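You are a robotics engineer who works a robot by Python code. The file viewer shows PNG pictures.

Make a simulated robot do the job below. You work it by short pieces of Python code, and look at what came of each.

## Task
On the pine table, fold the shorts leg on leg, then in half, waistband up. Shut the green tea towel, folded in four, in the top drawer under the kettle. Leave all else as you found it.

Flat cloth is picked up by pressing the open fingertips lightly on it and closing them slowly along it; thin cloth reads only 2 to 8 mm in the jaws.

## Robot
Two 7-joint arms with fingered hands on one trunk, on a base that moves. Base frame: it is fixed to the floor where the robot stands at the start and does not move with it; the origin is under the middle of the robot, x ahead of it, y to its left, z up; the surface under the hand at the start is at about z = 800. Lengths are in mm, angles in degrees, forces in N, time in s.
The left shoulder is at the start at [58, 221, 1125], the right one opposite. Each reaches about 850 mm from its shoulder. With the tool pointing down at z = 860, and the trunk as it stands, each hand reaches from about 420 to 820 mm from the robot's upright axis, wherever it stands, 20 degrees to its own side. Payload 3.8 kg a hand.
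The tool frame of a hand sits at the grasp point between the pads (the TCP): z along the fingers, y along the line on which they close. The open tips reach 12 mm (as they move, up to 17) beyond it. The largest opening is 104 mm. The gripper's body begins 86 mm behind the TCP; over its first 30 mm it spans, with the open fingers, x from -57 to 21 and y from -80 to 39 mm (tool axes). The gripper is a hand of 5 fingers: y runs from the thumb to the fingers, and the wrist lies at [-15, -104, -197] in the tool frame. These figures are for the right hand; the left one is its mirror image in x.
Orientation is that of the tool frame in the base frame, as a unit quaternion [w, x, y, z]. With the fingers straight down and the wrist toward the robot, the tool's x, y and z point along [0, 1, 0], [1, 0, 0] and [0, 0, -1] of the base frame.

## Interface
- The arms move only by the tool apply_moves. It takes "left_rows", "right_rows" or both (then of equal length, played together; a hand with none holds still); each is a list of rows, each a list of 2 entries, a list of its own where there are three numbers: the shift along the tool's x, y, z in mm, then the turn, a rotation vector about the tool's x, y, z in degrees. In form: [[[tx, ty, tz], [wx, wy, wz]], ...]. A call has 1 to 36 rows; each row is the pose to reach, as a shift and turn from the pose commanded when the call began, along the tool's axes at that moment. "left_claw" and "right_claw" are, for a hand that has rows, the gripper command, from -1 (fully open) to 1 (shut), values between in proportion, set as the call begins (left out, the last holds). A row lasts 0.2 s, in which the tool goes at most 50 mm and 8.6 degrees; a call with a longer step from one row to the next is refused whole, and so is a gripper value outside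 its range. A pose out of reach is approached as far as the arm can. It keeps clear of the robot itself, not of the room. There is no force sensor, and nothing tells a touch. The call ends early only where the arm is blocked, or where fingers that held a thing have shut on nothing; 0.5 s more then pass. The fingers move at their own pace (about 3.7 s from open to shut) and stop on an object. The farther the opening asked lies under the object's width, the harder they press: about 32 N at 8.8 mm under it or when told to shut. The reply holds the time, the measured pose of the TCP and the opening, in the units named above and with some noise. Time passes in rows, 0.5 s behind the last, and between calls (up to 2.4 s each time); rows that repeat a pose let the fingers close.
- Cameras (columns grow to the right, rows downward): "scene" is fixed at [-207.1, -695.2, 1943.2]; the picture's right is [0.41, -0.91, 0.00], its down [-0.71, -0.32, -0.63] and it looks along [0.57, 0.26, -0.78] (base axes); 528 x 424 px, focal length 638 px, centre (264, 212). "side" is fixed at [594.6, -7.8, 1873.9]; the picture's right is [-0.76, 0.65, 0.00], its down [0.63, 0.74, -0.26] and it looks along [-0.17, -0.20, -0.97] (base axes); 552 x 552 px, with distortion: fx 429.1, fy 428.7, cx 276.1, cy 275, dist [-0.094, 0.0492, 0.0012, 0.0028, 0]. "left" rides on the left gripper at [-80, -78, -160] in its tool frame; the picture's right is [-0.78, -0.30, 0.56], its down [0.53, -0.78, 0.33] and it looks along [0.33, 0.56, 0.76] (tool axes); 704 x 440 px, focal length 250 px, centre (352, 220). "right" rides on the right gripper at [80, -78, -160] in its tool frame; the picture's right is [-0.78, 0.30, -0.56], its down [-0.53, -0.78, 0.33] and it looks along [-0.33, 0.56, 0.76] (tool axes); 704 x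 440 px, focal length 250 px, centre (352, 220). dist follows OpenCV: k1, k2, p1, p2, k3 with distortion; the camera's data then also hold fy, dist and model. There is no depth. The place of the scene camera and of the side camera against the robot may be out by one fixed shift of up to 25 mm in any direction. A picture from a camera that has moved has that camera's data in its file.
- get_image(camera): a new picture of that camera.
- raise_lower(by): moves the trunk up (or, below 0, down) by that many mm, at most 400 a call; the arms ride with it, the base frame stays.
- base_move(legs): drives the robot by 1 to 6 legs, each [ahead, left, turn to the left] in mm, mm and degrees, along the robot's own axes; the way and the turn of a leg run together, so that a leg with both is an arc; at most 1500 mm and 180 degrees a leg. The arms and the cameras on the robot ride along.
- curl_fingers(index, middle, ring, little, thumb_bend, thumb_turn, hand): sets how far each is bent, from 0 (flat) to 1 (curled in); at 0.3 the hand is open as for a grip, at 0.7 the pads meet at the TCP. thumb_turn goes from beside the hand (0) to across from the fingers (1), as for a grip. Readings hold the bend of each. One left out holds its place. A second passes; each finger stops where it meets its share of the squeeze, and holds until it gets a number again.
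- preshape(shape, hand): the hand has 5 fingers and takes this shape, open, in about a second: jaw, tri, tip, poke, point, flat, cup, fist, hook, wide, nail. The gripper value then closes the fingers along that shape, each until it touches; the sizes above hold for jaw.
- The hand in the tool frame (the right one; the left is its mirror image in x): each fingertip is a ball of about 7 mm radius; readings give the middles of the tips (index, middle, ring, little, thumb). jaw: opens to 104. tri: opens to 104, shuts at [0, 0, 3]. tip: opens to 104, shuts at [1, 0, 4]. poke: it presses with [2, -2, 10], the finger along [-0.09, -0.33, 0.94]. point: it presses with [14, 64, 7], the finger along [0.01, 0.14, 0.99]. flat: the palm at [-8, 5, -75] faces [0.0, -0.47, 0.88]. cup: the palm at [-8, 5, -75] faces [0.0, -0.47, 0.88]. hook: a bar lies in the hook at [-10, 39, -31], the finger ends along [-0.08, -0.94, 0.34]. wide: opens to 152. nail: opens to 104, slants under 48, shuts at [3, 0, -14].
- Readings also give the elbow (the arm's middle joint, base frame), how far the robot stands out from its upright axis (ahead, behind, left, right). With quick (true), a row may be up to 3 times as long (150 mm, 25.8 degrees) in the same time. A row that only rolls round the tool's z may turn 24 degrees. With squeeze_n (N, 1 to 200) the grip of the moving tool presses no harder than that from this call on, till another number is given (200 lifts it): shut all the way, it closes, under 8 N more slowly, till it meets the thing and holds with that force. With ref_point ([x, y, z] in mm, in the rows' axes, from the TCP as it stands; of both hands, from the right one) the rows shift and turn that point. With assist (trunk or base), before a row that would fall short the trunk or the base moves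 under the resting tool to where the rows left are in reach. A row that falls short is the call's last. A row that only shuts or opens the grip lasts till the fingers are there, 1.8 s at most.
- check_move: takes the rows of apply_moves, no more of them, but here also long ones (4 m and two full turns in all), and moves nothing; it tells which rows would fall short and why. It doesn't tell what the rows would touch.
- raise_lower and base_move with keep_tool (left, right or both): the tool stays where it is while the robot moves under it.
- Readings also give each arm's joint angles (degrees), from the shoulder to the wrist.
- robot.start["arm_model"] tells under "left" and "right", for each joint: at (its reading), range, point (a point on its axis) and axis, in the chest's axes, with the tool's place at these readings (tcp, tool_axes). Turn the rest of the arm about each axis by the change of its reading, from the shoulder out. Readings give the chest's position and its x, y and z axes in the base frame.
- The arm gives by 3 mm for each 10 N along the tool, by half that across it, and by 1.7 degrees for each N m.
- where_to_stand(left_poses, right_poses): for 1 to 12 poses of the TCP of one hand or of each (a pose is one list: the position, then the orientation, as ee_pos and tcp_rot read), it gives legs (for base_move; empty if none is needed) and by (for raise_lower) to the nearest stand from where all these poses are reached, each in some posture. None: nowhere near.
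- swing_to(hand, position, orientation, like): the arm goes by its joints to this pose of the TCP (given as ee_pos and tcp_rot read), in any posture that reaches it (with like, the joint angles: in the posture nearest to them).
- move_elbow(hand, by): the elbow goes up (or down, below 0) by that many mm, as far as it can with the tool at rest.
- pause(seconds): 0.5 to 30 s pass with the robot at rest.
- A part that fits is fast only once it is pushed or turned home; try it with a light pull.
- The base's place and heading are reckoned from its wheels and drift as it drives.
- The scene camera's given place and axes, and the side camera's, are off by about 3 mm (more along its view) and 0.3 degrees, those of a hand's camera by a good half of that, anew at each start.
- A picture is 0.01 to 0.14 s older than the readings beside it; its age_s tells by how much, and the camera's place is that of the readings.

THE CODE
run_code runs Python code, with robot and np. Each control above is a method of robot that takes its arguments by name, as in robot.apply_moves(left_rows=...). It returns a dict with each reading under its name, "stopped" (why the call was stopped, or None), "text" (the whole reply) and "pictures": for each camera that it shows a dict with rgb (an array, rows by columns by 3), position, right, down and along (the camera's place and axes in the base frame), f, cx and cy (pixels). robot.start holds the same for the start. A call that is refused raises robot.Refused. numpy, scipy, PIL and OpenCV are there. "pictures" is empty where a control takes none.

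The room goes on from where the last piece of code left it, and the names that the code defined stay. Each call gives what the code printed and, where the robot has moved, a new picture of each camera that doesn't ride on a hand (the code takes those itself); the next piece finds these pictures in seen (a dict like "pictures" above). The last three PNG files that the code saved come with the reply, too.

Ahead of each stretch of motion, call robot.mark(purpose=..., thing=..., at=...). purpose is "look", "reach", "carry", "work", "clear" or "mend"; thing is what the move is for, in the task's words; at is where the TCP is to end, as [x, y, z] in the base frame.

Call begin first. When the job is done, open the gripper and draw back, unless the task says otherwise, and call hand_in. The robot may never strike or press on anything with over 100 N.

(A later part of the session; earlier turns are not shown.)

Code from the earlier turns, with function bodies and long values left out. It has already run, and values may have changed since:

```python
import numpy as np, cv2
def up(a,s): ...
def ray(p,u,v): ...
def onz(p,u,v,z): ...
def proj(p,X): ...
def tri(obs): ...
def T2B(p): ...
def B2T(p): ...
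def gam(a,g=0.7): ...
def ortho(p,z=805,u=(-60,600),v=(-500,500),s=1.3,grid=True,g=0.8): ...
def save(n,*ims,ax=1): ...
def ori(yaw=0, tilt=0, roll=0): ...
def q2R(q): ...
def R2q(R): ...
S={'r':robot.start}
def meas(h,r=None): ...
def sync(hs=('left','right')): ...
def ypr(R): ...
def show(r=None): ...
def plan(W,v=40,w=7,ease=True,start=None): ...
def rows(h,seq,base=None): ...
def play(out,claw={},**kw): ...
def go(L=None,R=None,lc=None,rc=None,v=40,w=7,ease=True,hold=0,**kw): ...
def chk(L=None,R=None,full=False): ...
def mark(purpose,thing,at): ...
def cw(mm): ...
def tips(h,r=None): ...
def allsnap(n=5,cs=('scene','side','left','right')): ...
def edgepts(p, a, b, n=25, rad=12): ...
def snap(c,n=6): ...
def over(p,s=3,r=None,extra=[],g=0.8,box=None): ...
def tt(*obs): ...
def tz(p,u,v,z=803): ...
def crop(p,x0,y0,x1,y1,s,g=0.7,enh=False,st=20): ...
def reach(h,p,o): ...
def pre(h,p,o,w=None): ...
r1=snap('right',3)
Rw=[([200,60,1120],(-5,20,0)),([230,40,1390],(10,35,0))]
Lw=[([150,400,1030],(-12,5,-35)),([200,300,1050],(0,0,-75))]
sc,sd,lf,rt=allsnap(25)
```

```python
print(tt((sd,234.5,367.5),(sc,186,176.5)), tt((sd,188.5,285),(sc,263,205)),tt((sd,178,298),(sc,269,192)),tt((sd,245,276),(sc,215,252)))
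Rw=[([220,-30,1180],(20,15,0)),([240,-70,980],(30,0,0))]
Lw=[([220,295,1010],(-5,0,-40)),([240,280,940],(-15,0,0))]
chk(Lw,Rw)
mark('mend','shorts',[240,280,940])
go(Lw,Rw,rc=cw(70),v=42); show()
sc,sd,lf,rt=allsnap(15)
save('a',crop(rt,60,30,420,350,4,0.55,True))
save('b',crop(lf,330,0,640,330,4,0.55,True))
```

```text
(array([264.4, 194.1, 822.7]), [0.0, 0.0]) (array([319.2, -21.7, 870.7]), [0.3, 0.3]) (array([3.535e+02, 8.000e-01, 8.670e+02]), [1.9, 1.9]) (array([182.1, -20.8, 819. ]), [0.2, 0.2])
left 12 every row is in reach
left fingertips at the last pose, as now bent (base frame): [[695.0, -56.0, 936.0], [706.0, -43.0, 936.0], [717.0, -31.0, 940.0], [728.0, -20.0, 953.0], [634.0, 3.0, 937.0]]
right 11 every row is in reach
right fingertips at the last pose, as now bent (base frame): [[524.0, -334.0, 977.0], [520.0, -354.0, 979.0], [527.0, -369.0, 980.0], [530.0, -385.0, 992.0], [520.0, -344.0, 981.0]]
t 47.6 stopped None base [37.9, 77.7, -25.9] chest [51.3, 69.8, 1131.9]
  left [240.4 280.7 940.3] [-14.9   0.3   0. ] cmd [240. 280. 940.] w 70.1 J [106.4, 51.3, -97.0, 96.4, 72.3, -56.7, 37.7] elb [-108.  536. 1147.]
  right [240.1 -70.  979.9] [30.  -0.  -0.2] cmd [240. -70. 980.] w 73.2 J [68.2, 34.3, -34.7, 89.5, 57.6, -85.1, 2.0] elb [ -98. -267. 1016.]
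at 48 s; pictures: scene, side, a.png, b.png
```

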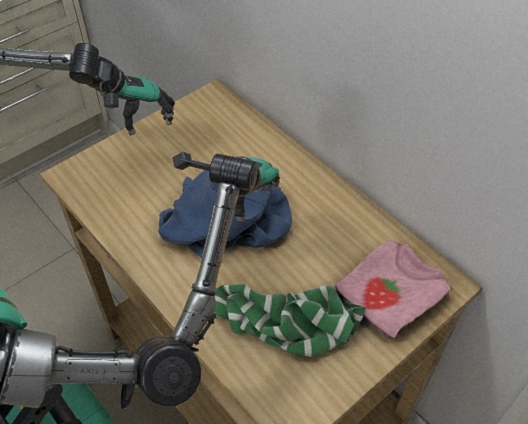

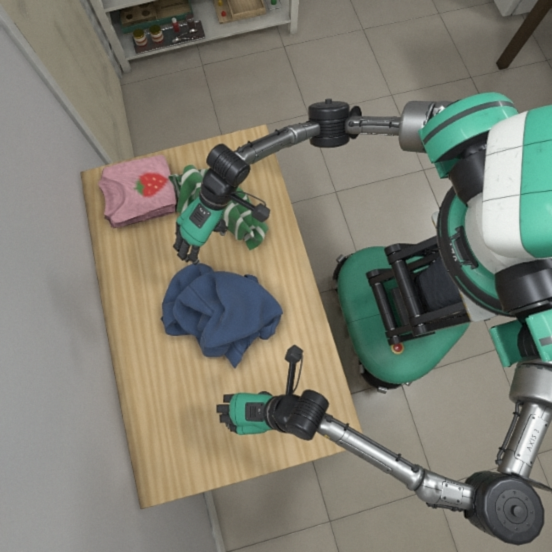

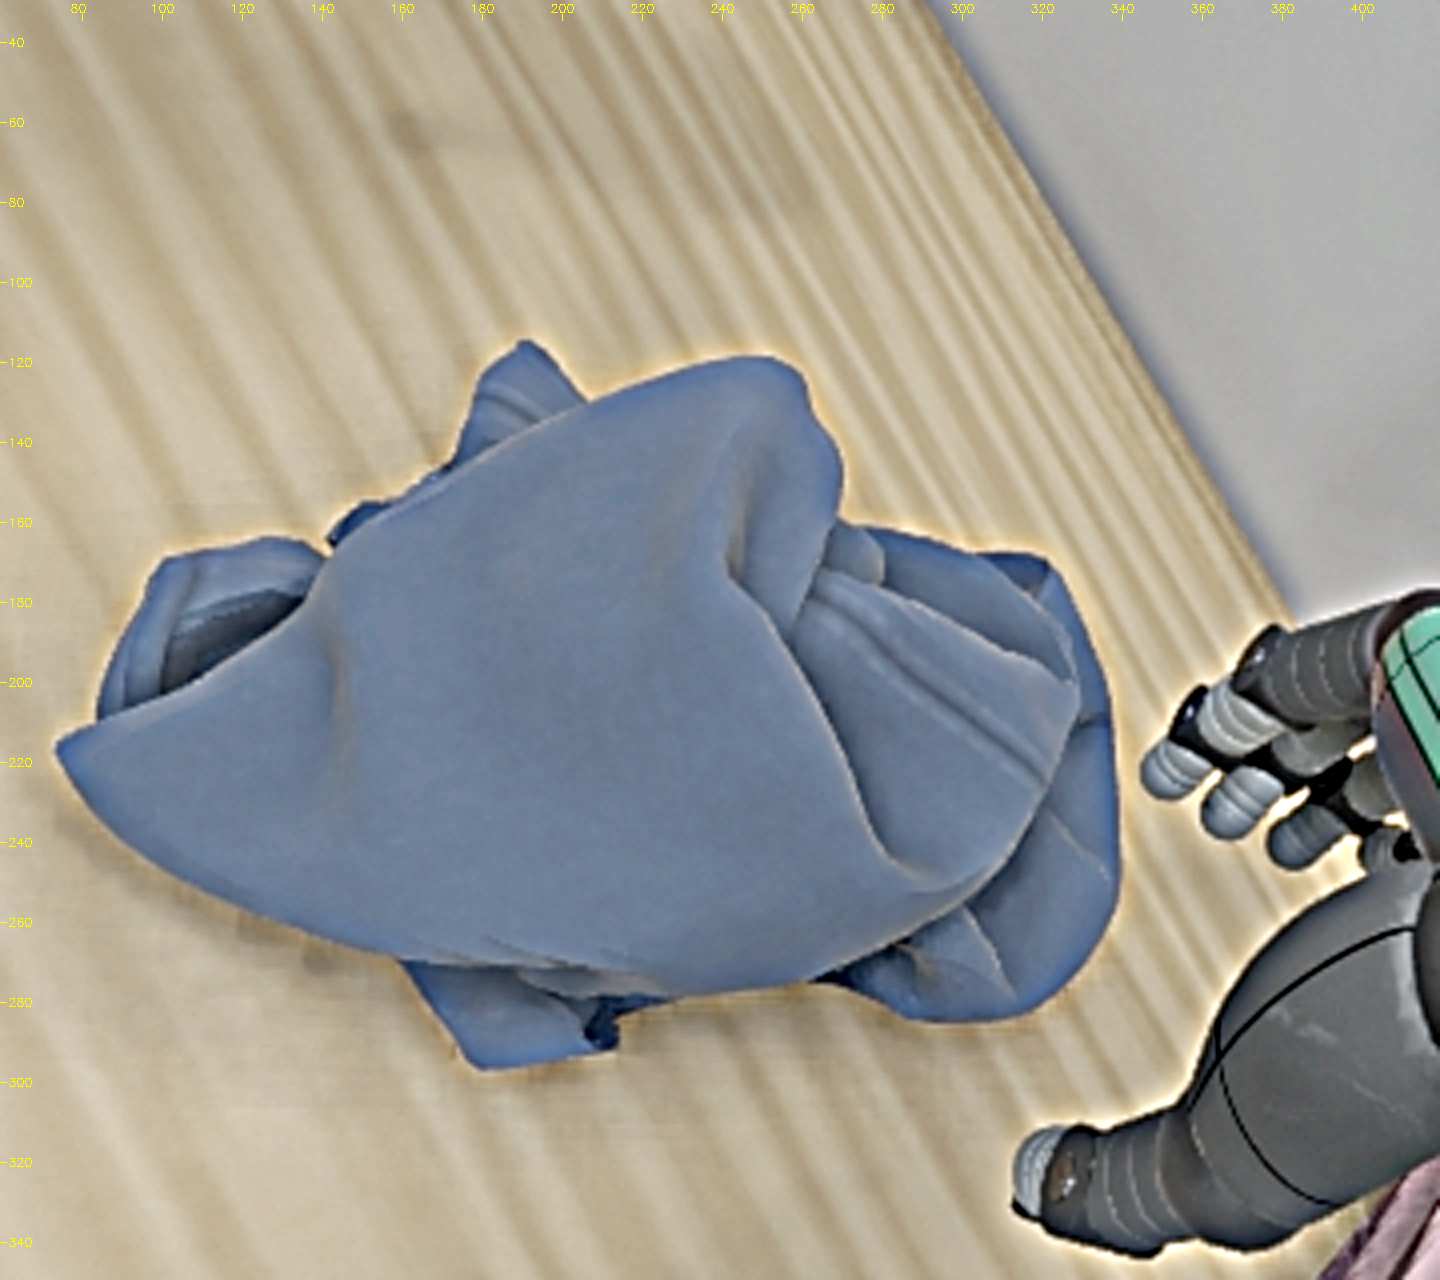

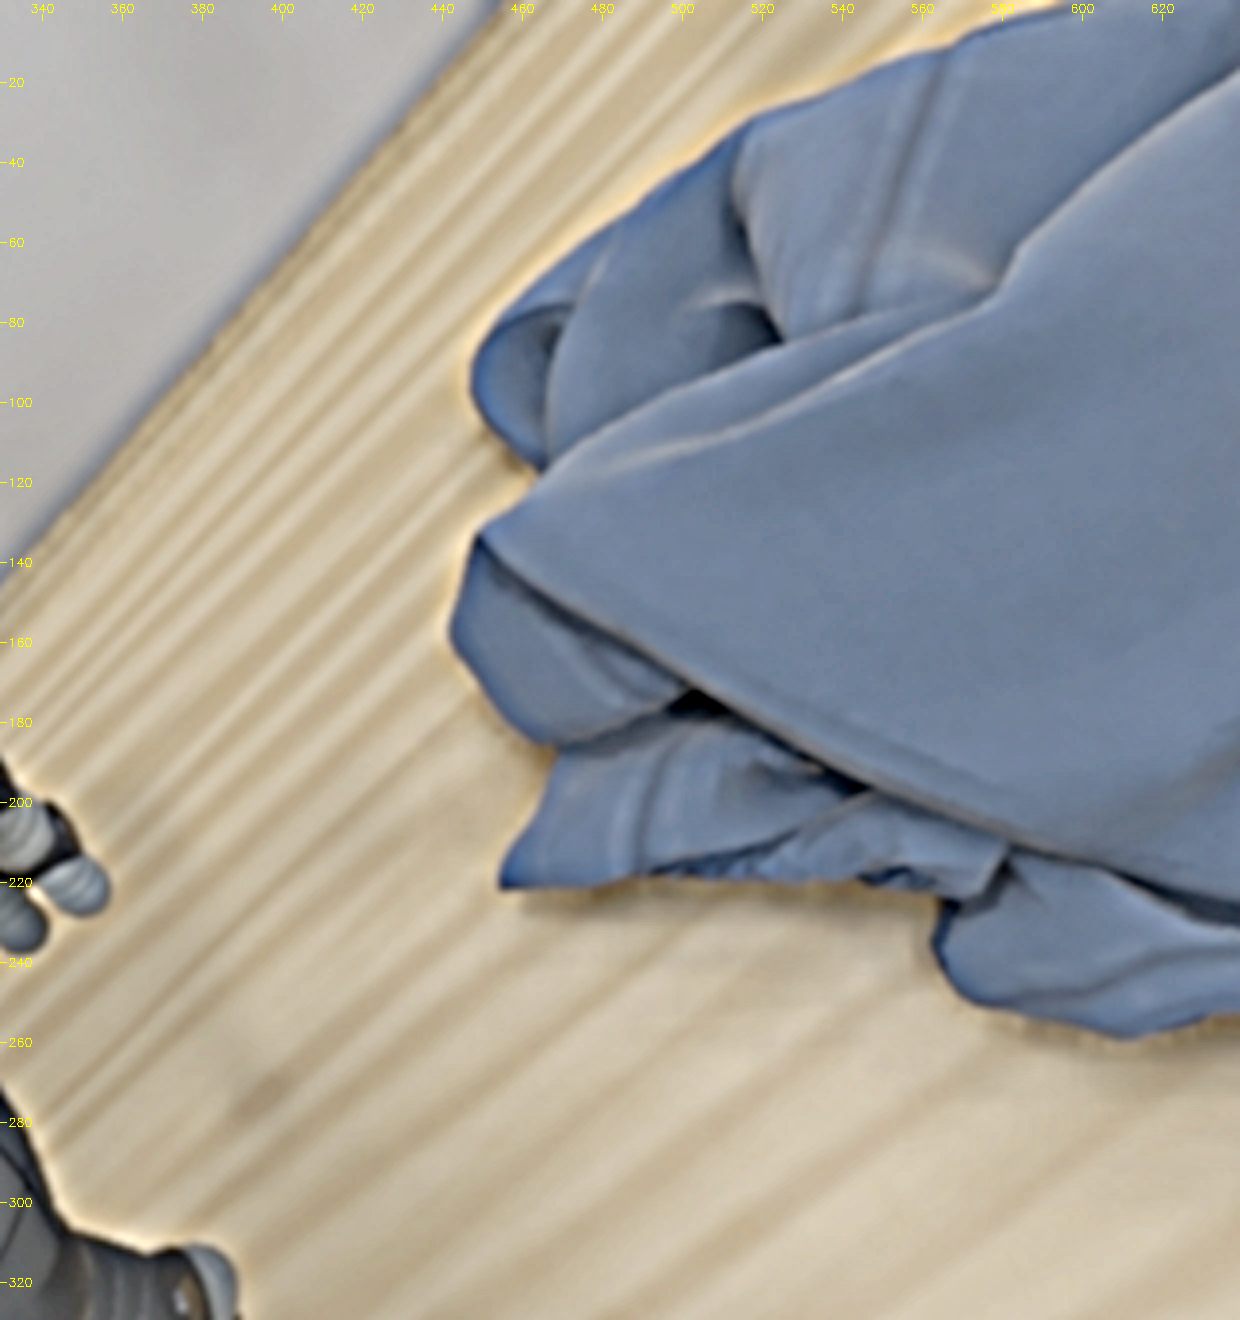

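```python
print('tip',tt((sd,234.5,367.5),(lf,454.5,221.5),(rt,190,114.5)))
print('band/seam',tt((sd,241.5,353),(lf,489,218),(rt,180,126)))
print('top edge',tt((sd,224,354),(lf,468,188)))
print('band in',tt((sd,232,344),(lf,498,183)))
print('seam in',tt((sd,249,337),(lf,546,198)))
print('overhang',tt((sd,205,347),(lf,450,134),(rt,250,119)))
print('lobe',tt((sd,221,356),(lf,463,185)),tt((sd,204,355),(lf,442,158)))
save('a',crop(lf,430,150,590,250,9,0.55,True,10))
for o in [(-70,45,0),(-80,40,0),(-90,35,0),(-100,30,0)]: print(o,reach('left',[250,172,828],o))
```

```text
tip (array([268.5, 194.5, 807. ]), [3.3, 3.5, 1.6])
band/seam (array([241.7, 168.8, 821.6]), [4.5, 4.4, 2.7])
top edge (array([281.7, 158.2, 821.9]), [2.3, 2.3])
band in (array([256.1, 140.7, 833.9]), [1.7, 1.7])
seam in (array([211.2, 135.8, 846.7]), [0.3, 0.3])
overhang (array([314.3, 135.1, 867.8]), [2.2, 4.3, 5.5])
lobe (array([289.6, 159.6, 820.9]), [1.0, 1.0]) (array([327.5, 149.2, 834.8]), [2.5, 2.5])
(-70, 45, 0) every row is in reach
(-80, 40, 0) every row is in reach
(-90, 35, 0) every row is in reach
(-100, 30, 0) left hand would fall short: row 12, 13 (row 12: the arm is stretched; short by 3.0 mm and 2.0 degrees; the last pose is in reach with the trunk moved by -100.0 mm; with assist the robot looks for a place from which the rows are in reach)
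at 48 s; pictures: scene, side, a.png
```

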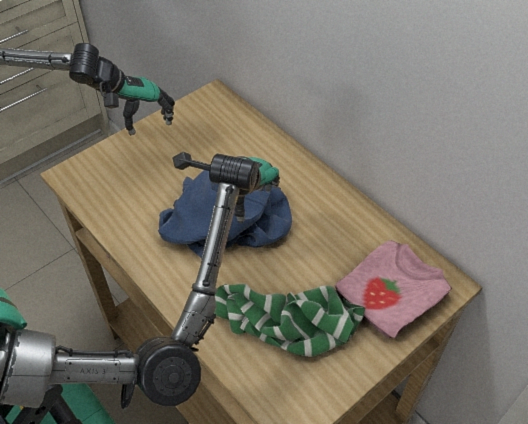

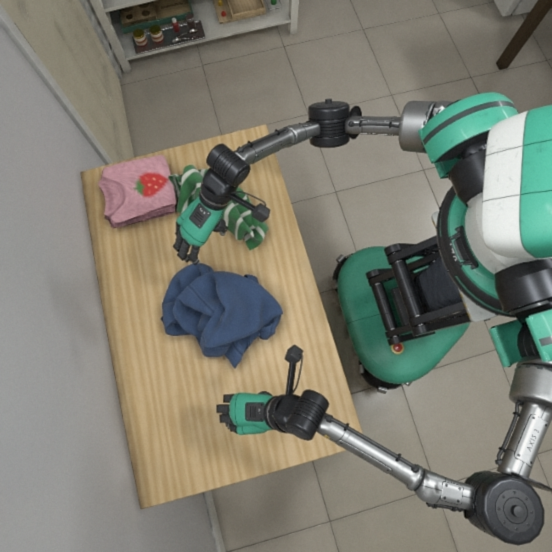

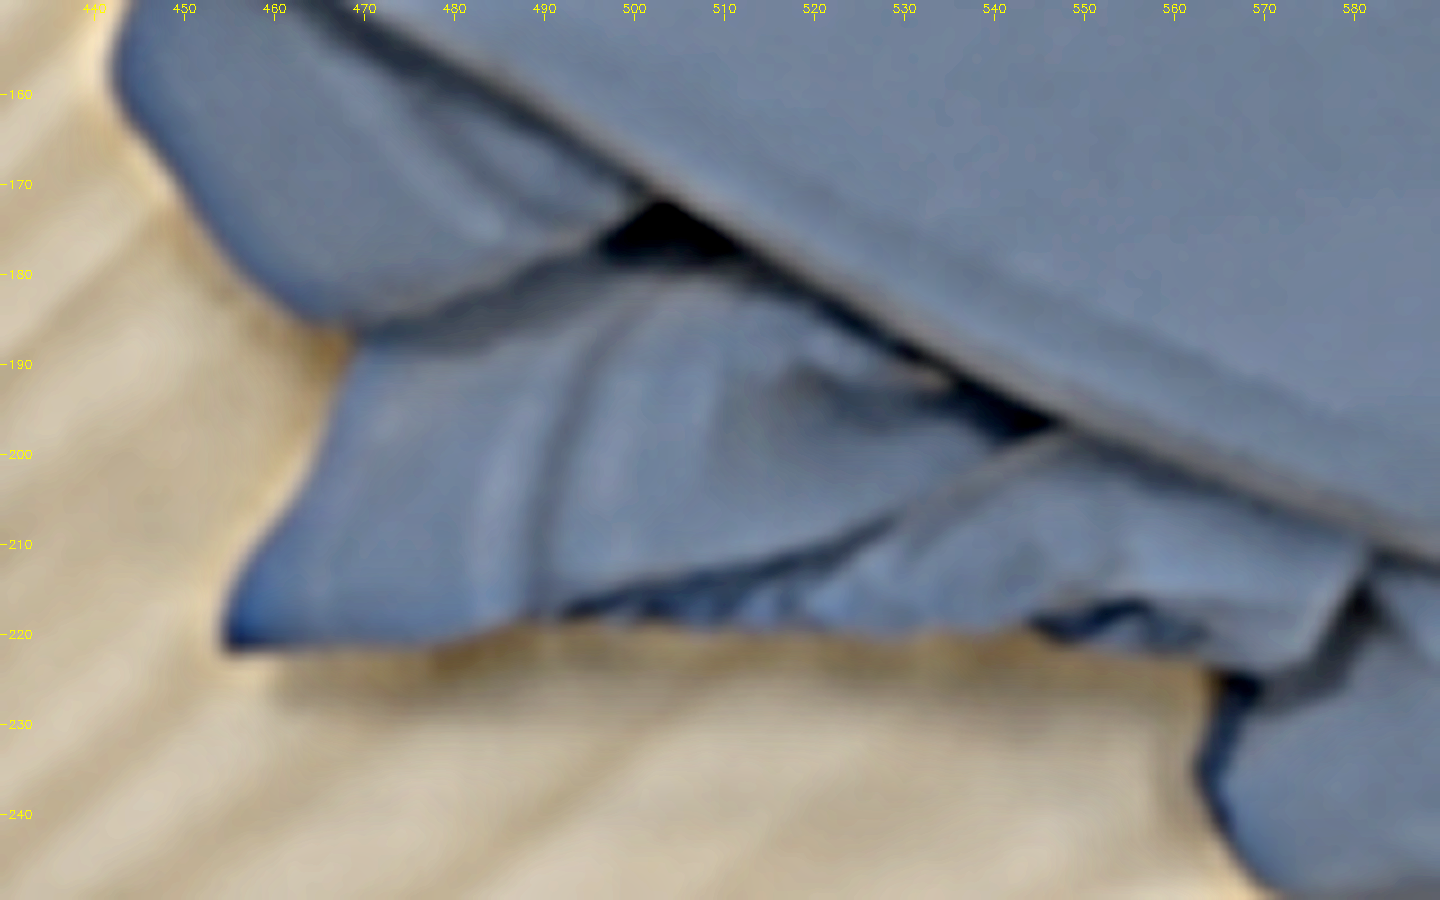

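```python
o=(-58,30,0); f=np.array([np.cos(np.radians(-58)),np.sin(np.radians(-58)),0])
G=np.array([258,158,826.])
Lw=[(G-35*f+[0,0,45],o),(G-20*f+[0,0,3],o),(G,o)]
Rw=[([230,-100,985],),([222,-125,990],),([220,-130,990],)]
chk(Lw)
mark('reach','shorts',G)
go(Lw,Rw,lc=cw(46),v=[35,20,12]); show()
sc,sd,lf,rt=allsnap(6)
save('a',crop(lf,240,160,480,380,4,0.55,True),crop(sc,130,120,250,232,6,0.5,True,10))
```

```text
left 10 every row is in reach
left fingertips at the last pose, as now bent (base frame): [[631.0, -182.0, 844.0], [648.0, -180.0, 844.0], [663.0, -177.0, 848.0], [679.0, -169.0, 860.0], [627.0, -108.0, 802.0]]
t 50.8 stopped None base [37.9, 77.8, -25.9] chest [51.4, 69.7, 1131.1]
  left [257.7 158.7 826.6] [-57.9  30.    0.1] cmd [258. 158. 826.] w 46.2 J [69.8, 41.5, -75.6, 78.8, 123.4, -23.8, -60.0] elb [-103.  499. 1013.]
  right [ 220.2 -129.   990.4] [30.  -0.  -0.2] cmd [ 220. -130.  990.] w 73.2 J [65.0, 42.0, -29.1, 92.9, 63.2, -86.7, -2.1] elb [-124. -300. 1017.]
at 51 s; pictures: scene, side, a.png
```

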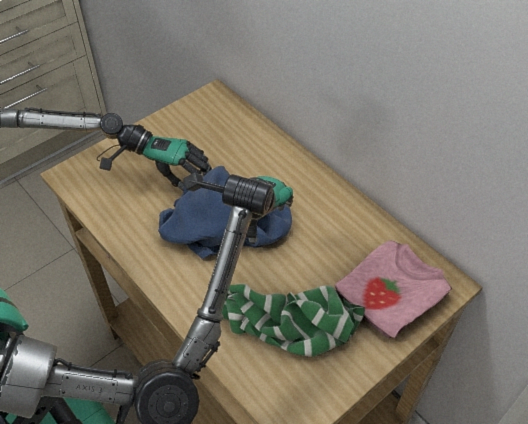

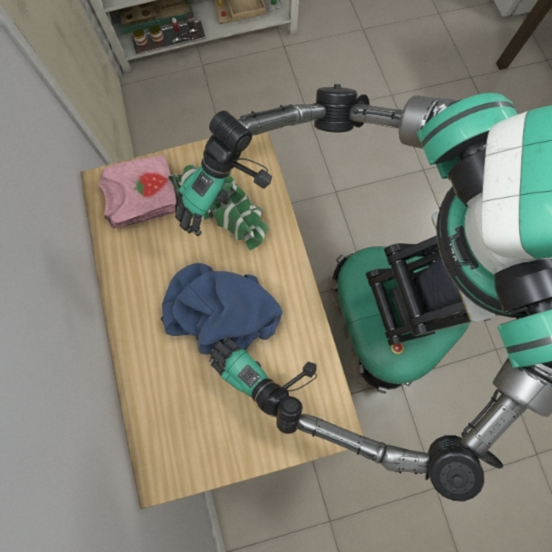

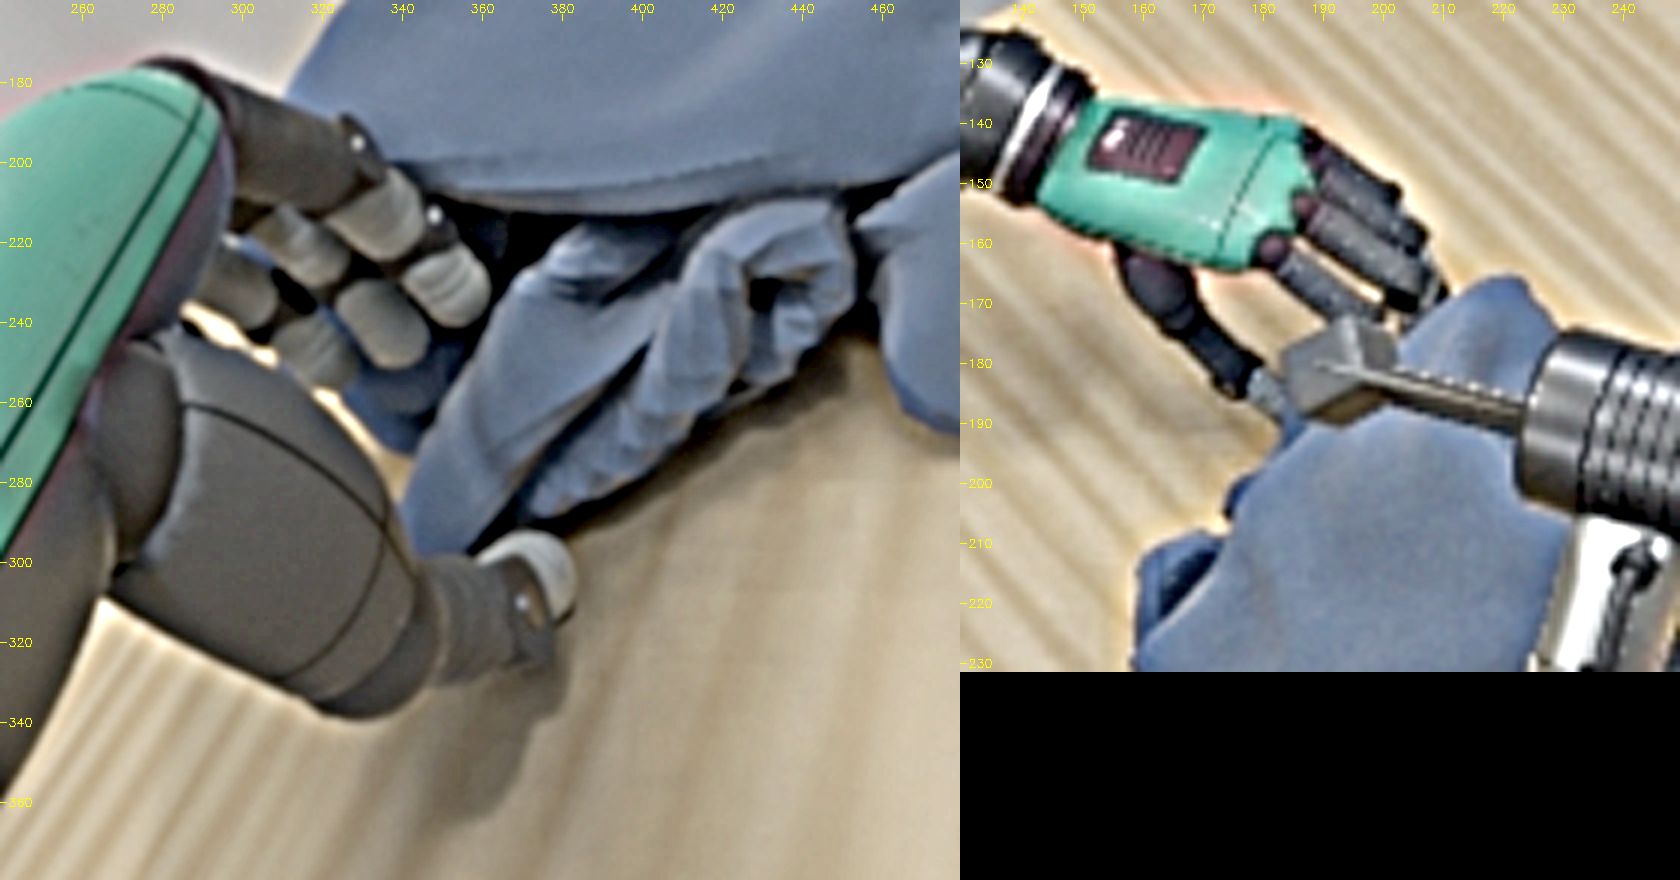

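```python
mark('work','shorts',[255,200,910])
go([(None,)],None,lc=1,ease=False); show(); print(S['r']['left_fingertips'])
l1=snap('left',3)
go([([256,175,855],),([255,200,915],(-50,28,0))],None,v=22); show(); print(S['r']['left_fingertips'])
sc,sd,lf,rt=allsnap(5)
save('a',crop(l1,280,190,480,360,4,0.55,True),crop(lf,280,190,480,360,4,0.55,True))
```

```text
t 53.6 stopped None base [37.9, 77.7, -25.9] chest [51.5, 69.4, 1131.1]
  left [258.4 158.1 825.9] [-58.   30.    0.1] cmd [258. 158. 826.] w 0.0 J [69.6, 41.4, -75.4, 78.7, 123.5, -23.7, -60.2] elb [-103.  498. 1012.]
  right [ 220.4 -129.1  990.3] [30.  -0.  -0.2] cmd [ 220. -130.  990.] w 73.2 J [65.0, 42.0, -29.2, 92.9, 63.2, -86.7, -2.1] elb [-124. -300. 1017.]
[[-7.7, 4.5, 5.0], [8.0, 3.1, 4.0], [26.8, 0.3, 0.9], [43.1, 1.5, -11.9], [-0.3, -8.2, 4.0]]
t 55.4 stopped None base [37.9, 77.7, -25.9] chest [51.7, 69.4, 1131.3]
  left [255.6 200.3 914.6] [-50.2  28.   -0.3] cmd [255. 200. 915.] w 0.0 J [88.3, 52.9, -88.9, 92.3, 110.0, -19.8, -29.6] elb [-117.  542. 1087.]
  right [ 220.6 -129.1  990. ] [30.  -0.  -0.2] cmd [ 220. -130.  990.] w 73.2 J [65.0, 42.0, -29.2, 92.9, 63.2, -86.7, -2.2] elb [-124. -300. 1018.]
[[-6.7, 4.1, 5.4], [12.3, 2.2, 4.8], [26.8, 0.3, 0.9], [43.1, 1.5, -11.9], [0.9, -8.4, 4.1]]
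at 56 s; pictures: scene, side, a.png
```

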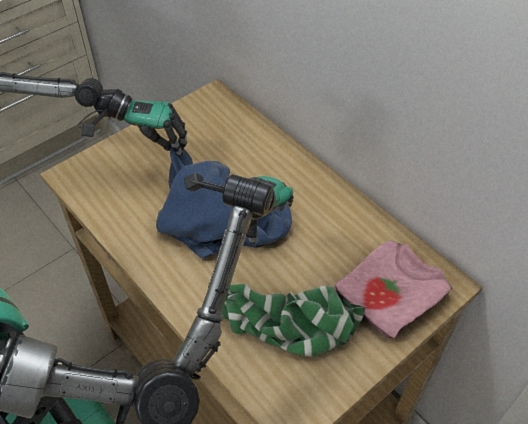

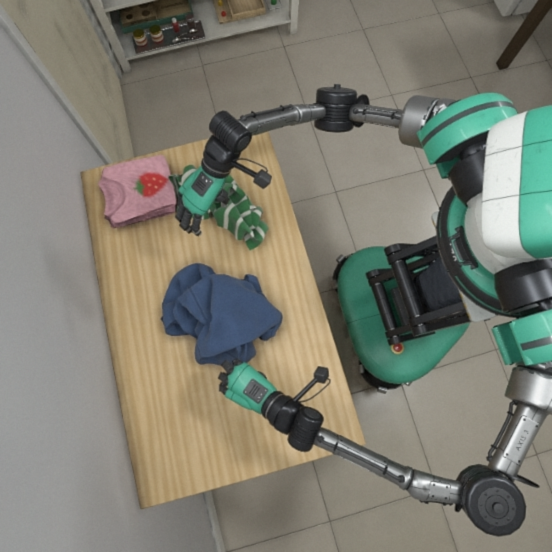

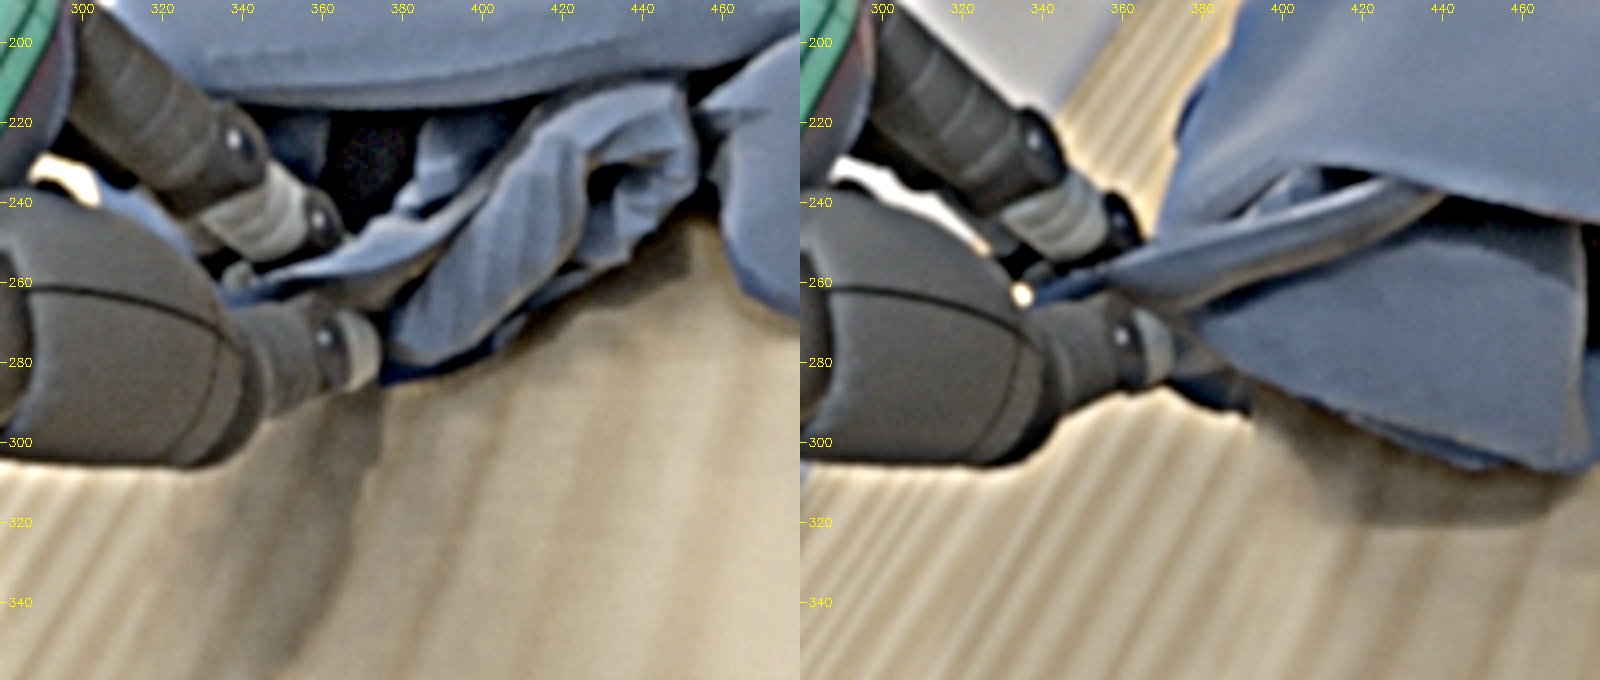

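```python
Lw=[([250,200,1040],(-40,28,0)),([240,180,1190],(-30,30,0))]
Rw=[([205,-140,1010],(18,0,30)),([200,-140,1030],(5,0,65))]
chk(Lw+[([230,180,1400],(-20,35,0))],Rw)
mark('work','shorts',[230,180,1400])
go(Lw,Rw,v=22); show(); print(S['r']['left_fingertips'])
sc,sd,lf,rt=allsnap(2)
save('a',crop(lf,250,170,560,440,2.8,0.55,True),crop(rt,50,0,450,400,2,0.55))
```

```text
left 12 every row is in reach
left fingertips at the last pose, as now bent (base frame): [[615.0, -121.0, 1399.0], [625.0, -110.0, 1399.0], [635.0, -93.0, 1400.0], [642.0, -77.0, 1411.0], [612.0, -109.0, 1392.0]]
right 11 every row is in reach
right fingertips at the last pose, as now bent (base frame): [[497.0, -398.0, 1034.0], [495.0, -405.0, 1019.0], [491.0, -415.0, 1006.0], [486.0, -432.0, 998.0], [415.0, -373.0, 1029.0]]
t 59.2 stopped None base [37.9, 77.7, -25.9] chest [51.7, 69.5, 1131.3]
  left [ 240.1  180.4 1189.6] [-30.1  30.1  -0.2] cmd [ 240.  180. 1190.] w 0.0 J [125.5, 49.5, -91.6, 100.9, 77.4, -44.3, 35.0] elb [-122.  530. 1217.]
  right [ 200.4 -140.1 1030.2] [ 4.9 -0.2 65.2] cmd [ 200. -140. 1030.] w 73.2 J [41.9, 39.6, 0.4, 88.0, 94.3, -75.3, 25.9] elb [-180. -302.  951.]
[[-6.7, 4.1, 5.4], [7.6, 4.1, 5.0], [26.8, 0.3, 0.9], [43.1, 1.5, -11.9], [1.8, -9.5, 3.5]]
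at 60 s; pictures: scene, side, a.png
```

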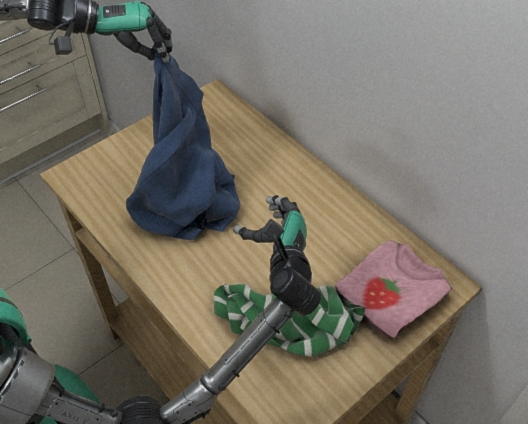

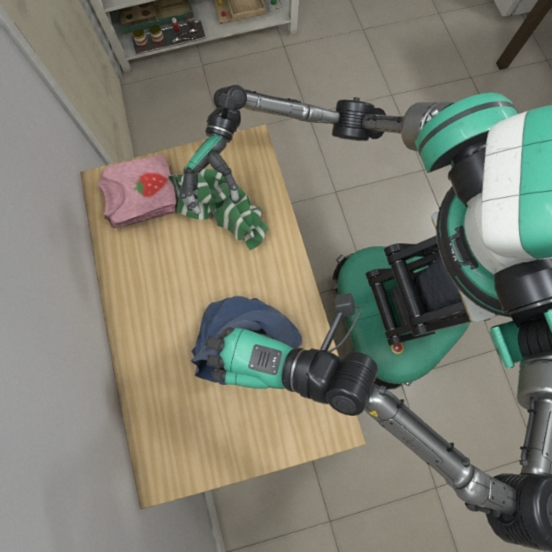

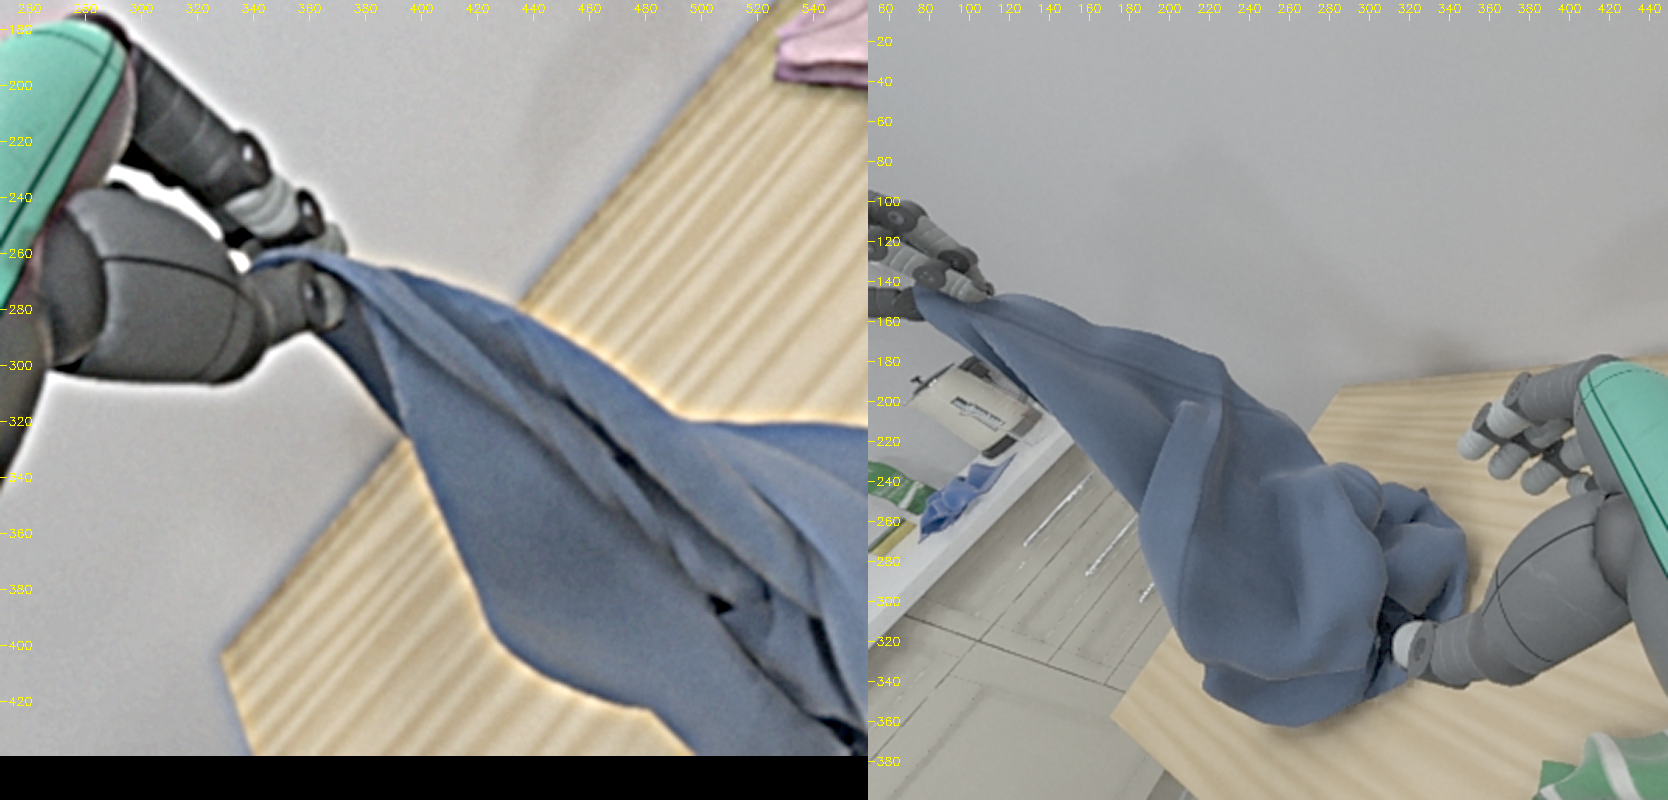

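```python
go([([230,180,1400],(-20,35,0))],None,v=24); show(); print(S['r']['left_fingertips'])
allsnap(2); sc,sd,lf,rt=allsnap(6)
save('a',crop(rt,0,0,400,440,3,0.55,True))
save('b',crop(sc,100,0,280,260,4,0.55,True),crop(lf,330,230,600,440,3,0.55,True))
```

```text
t 62.5 stopped None base [37.9, 77.7, -25.9] chest [51.6, 69.2, 1131.3]
  left [ 229.7  179.4 1400.4] [-20.1  35.2   0.4] cmd [ 230.  180. 1400.] w 0.0 J [142.4, 33.2, -85.0, 75.3, 83.9, -61.8, 32.3] elb [-125.  461. 1304.]
  right [ 201.  -140.2 1030. ] [ 5.  -0.2 65.2] cmd [ 200. -140. 1030.] w 73.2 J [42.1, 39.5, 0.3, 87.8, 94.2, -75.4, 25.8] elb [-179. -301.  951.]
[[-6.7, 4.1, 5.4], [7.6, 4.1, 5.0], [26.8, 0.3, 0.9], [43.1, 1.5, -11.9], [0.5, -7.7, 4.0]]
at 68 s; pictures: scene, side, a.png, b.png
```

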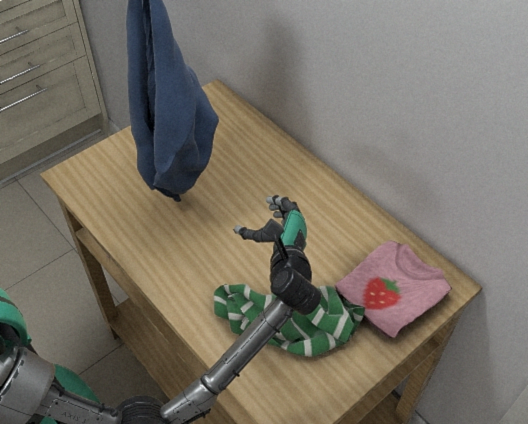

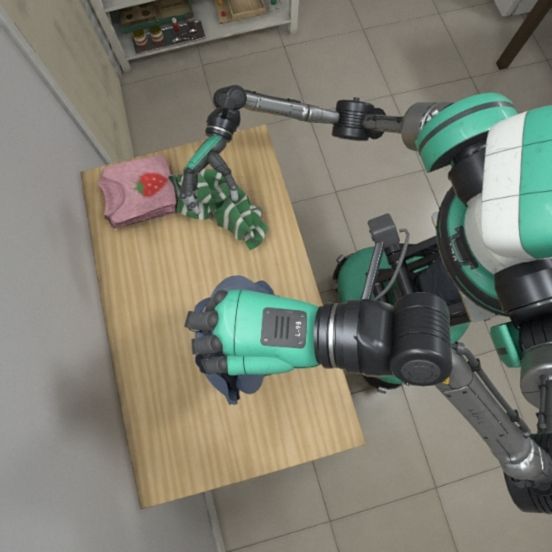

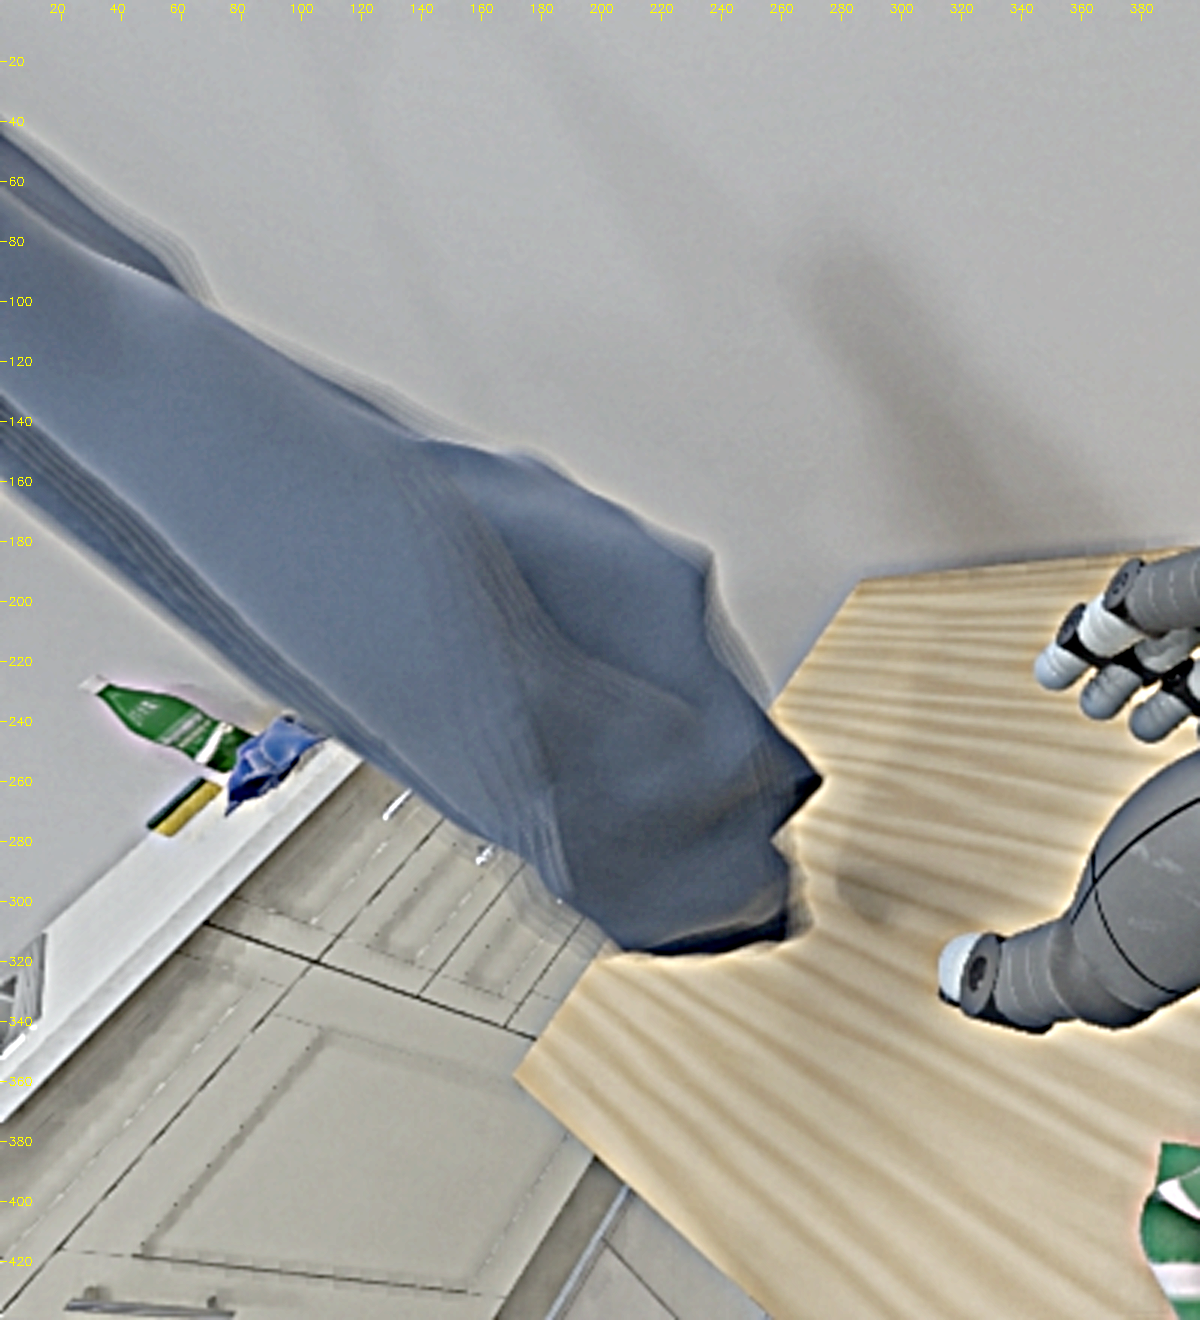

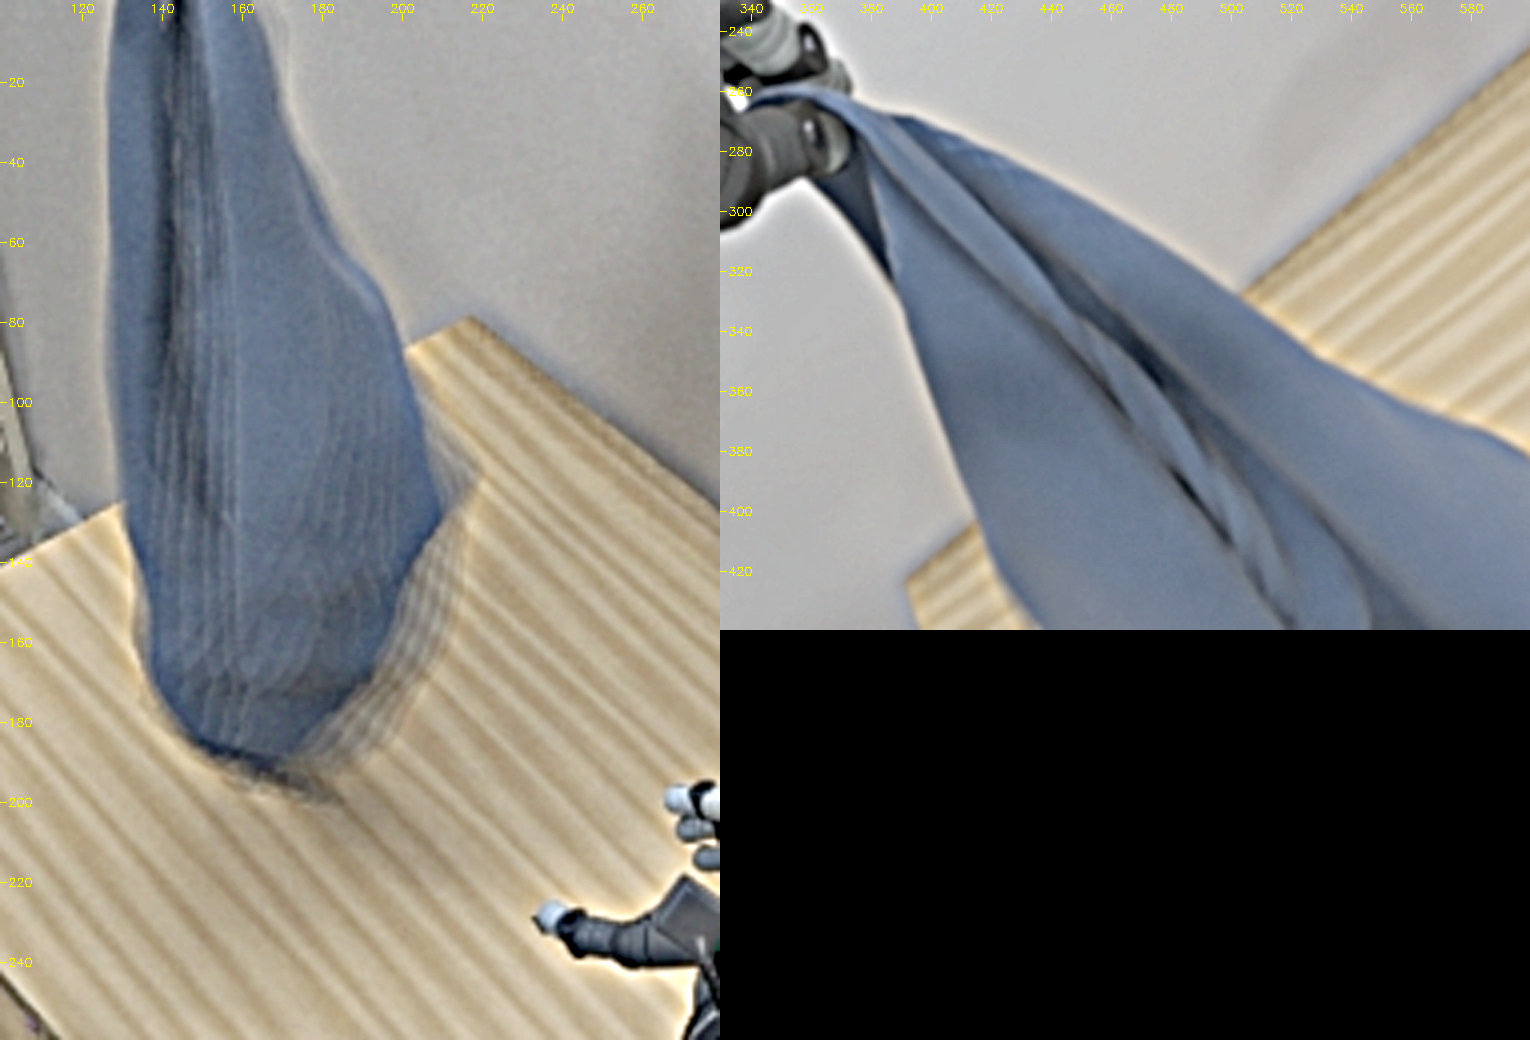

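```python
for p,o in [([130,170,1385],(-100,55,0)),([150,190,1375],(-90,55,0)),([110,170,1385],(-110,60,0))]: print(p,o,reach('left',p,o))
```

```text
[130, 170, 1385] (-100, 55, 0) every row is in reach
[150, 190, 1375] (-90, 55, 0) every row is in reach
[110, 170, 1385] (-110, 60, 0) every row is in reach
at 71 s; pictures: scene, side
```

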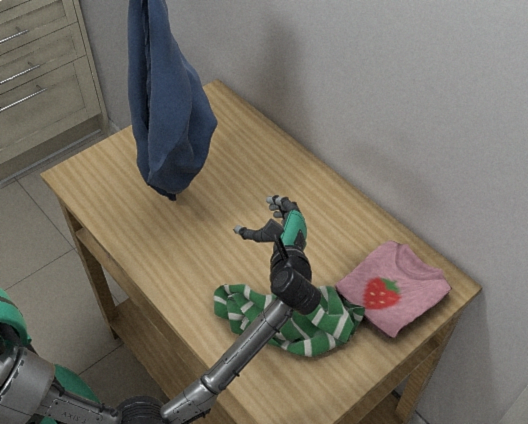

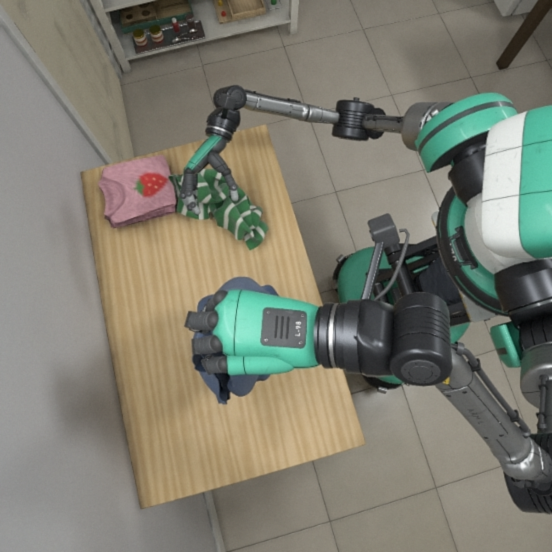

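```python
Lw=[([170,180,1400],(-65,48,0)),([120,175,1395],(-108,58,0)),([120,175,1345],(-108,58,0))]
chk(Lw)
mark('work','shorts',[120,175,1345])
go(Lw,None,v=12,w=5); show()
allsnap(1); sc,sd,lf,rt=allsnap(2)
save('a',crop(rt,0,0,400,440,3,0.55,True))
save('b',crop(sc,40,0,240,260,4,0.55,True),crop(sd,180,260,380,460,4,0.55,True))
```

```text
left 16 every row is in reach
left fingertips at the last pose, as now bent (base frame): [[504.0, -70.0, 1346.0], [515.0, -80.0, 1346.0], [533.0, -89.0, 1345.0], [551.0, -93.0, 1353.0], [515.0, -70.0, 1336.0]]
t 77.6 stopped None base [37.9, 77.7, -25.9] chest [51.6, 69.3, 1131.7]
  left [ 119.6  174.9 1344.9] [-1.08e+02  5.78e+01  1.00e-01] cmd [ 120.  175. 1345.] w 0.0 J [97.5, 23.0, -29.2, 58.0, 141.0, -88.3, -44.3] elb [ -39.  426. 1141.]
  right [ 201.  -140.2 1030.1] [ 5.  -0.2 65.1] cmd [ 200. -140. 1030.] w 73.2 J [42.1, 39.5, 0.3, 87.8, 94.2, -75.3, 25.8] elb [-179. -301.  951.]
at 80 s; pictures: scene, side, a.png, b.png
```

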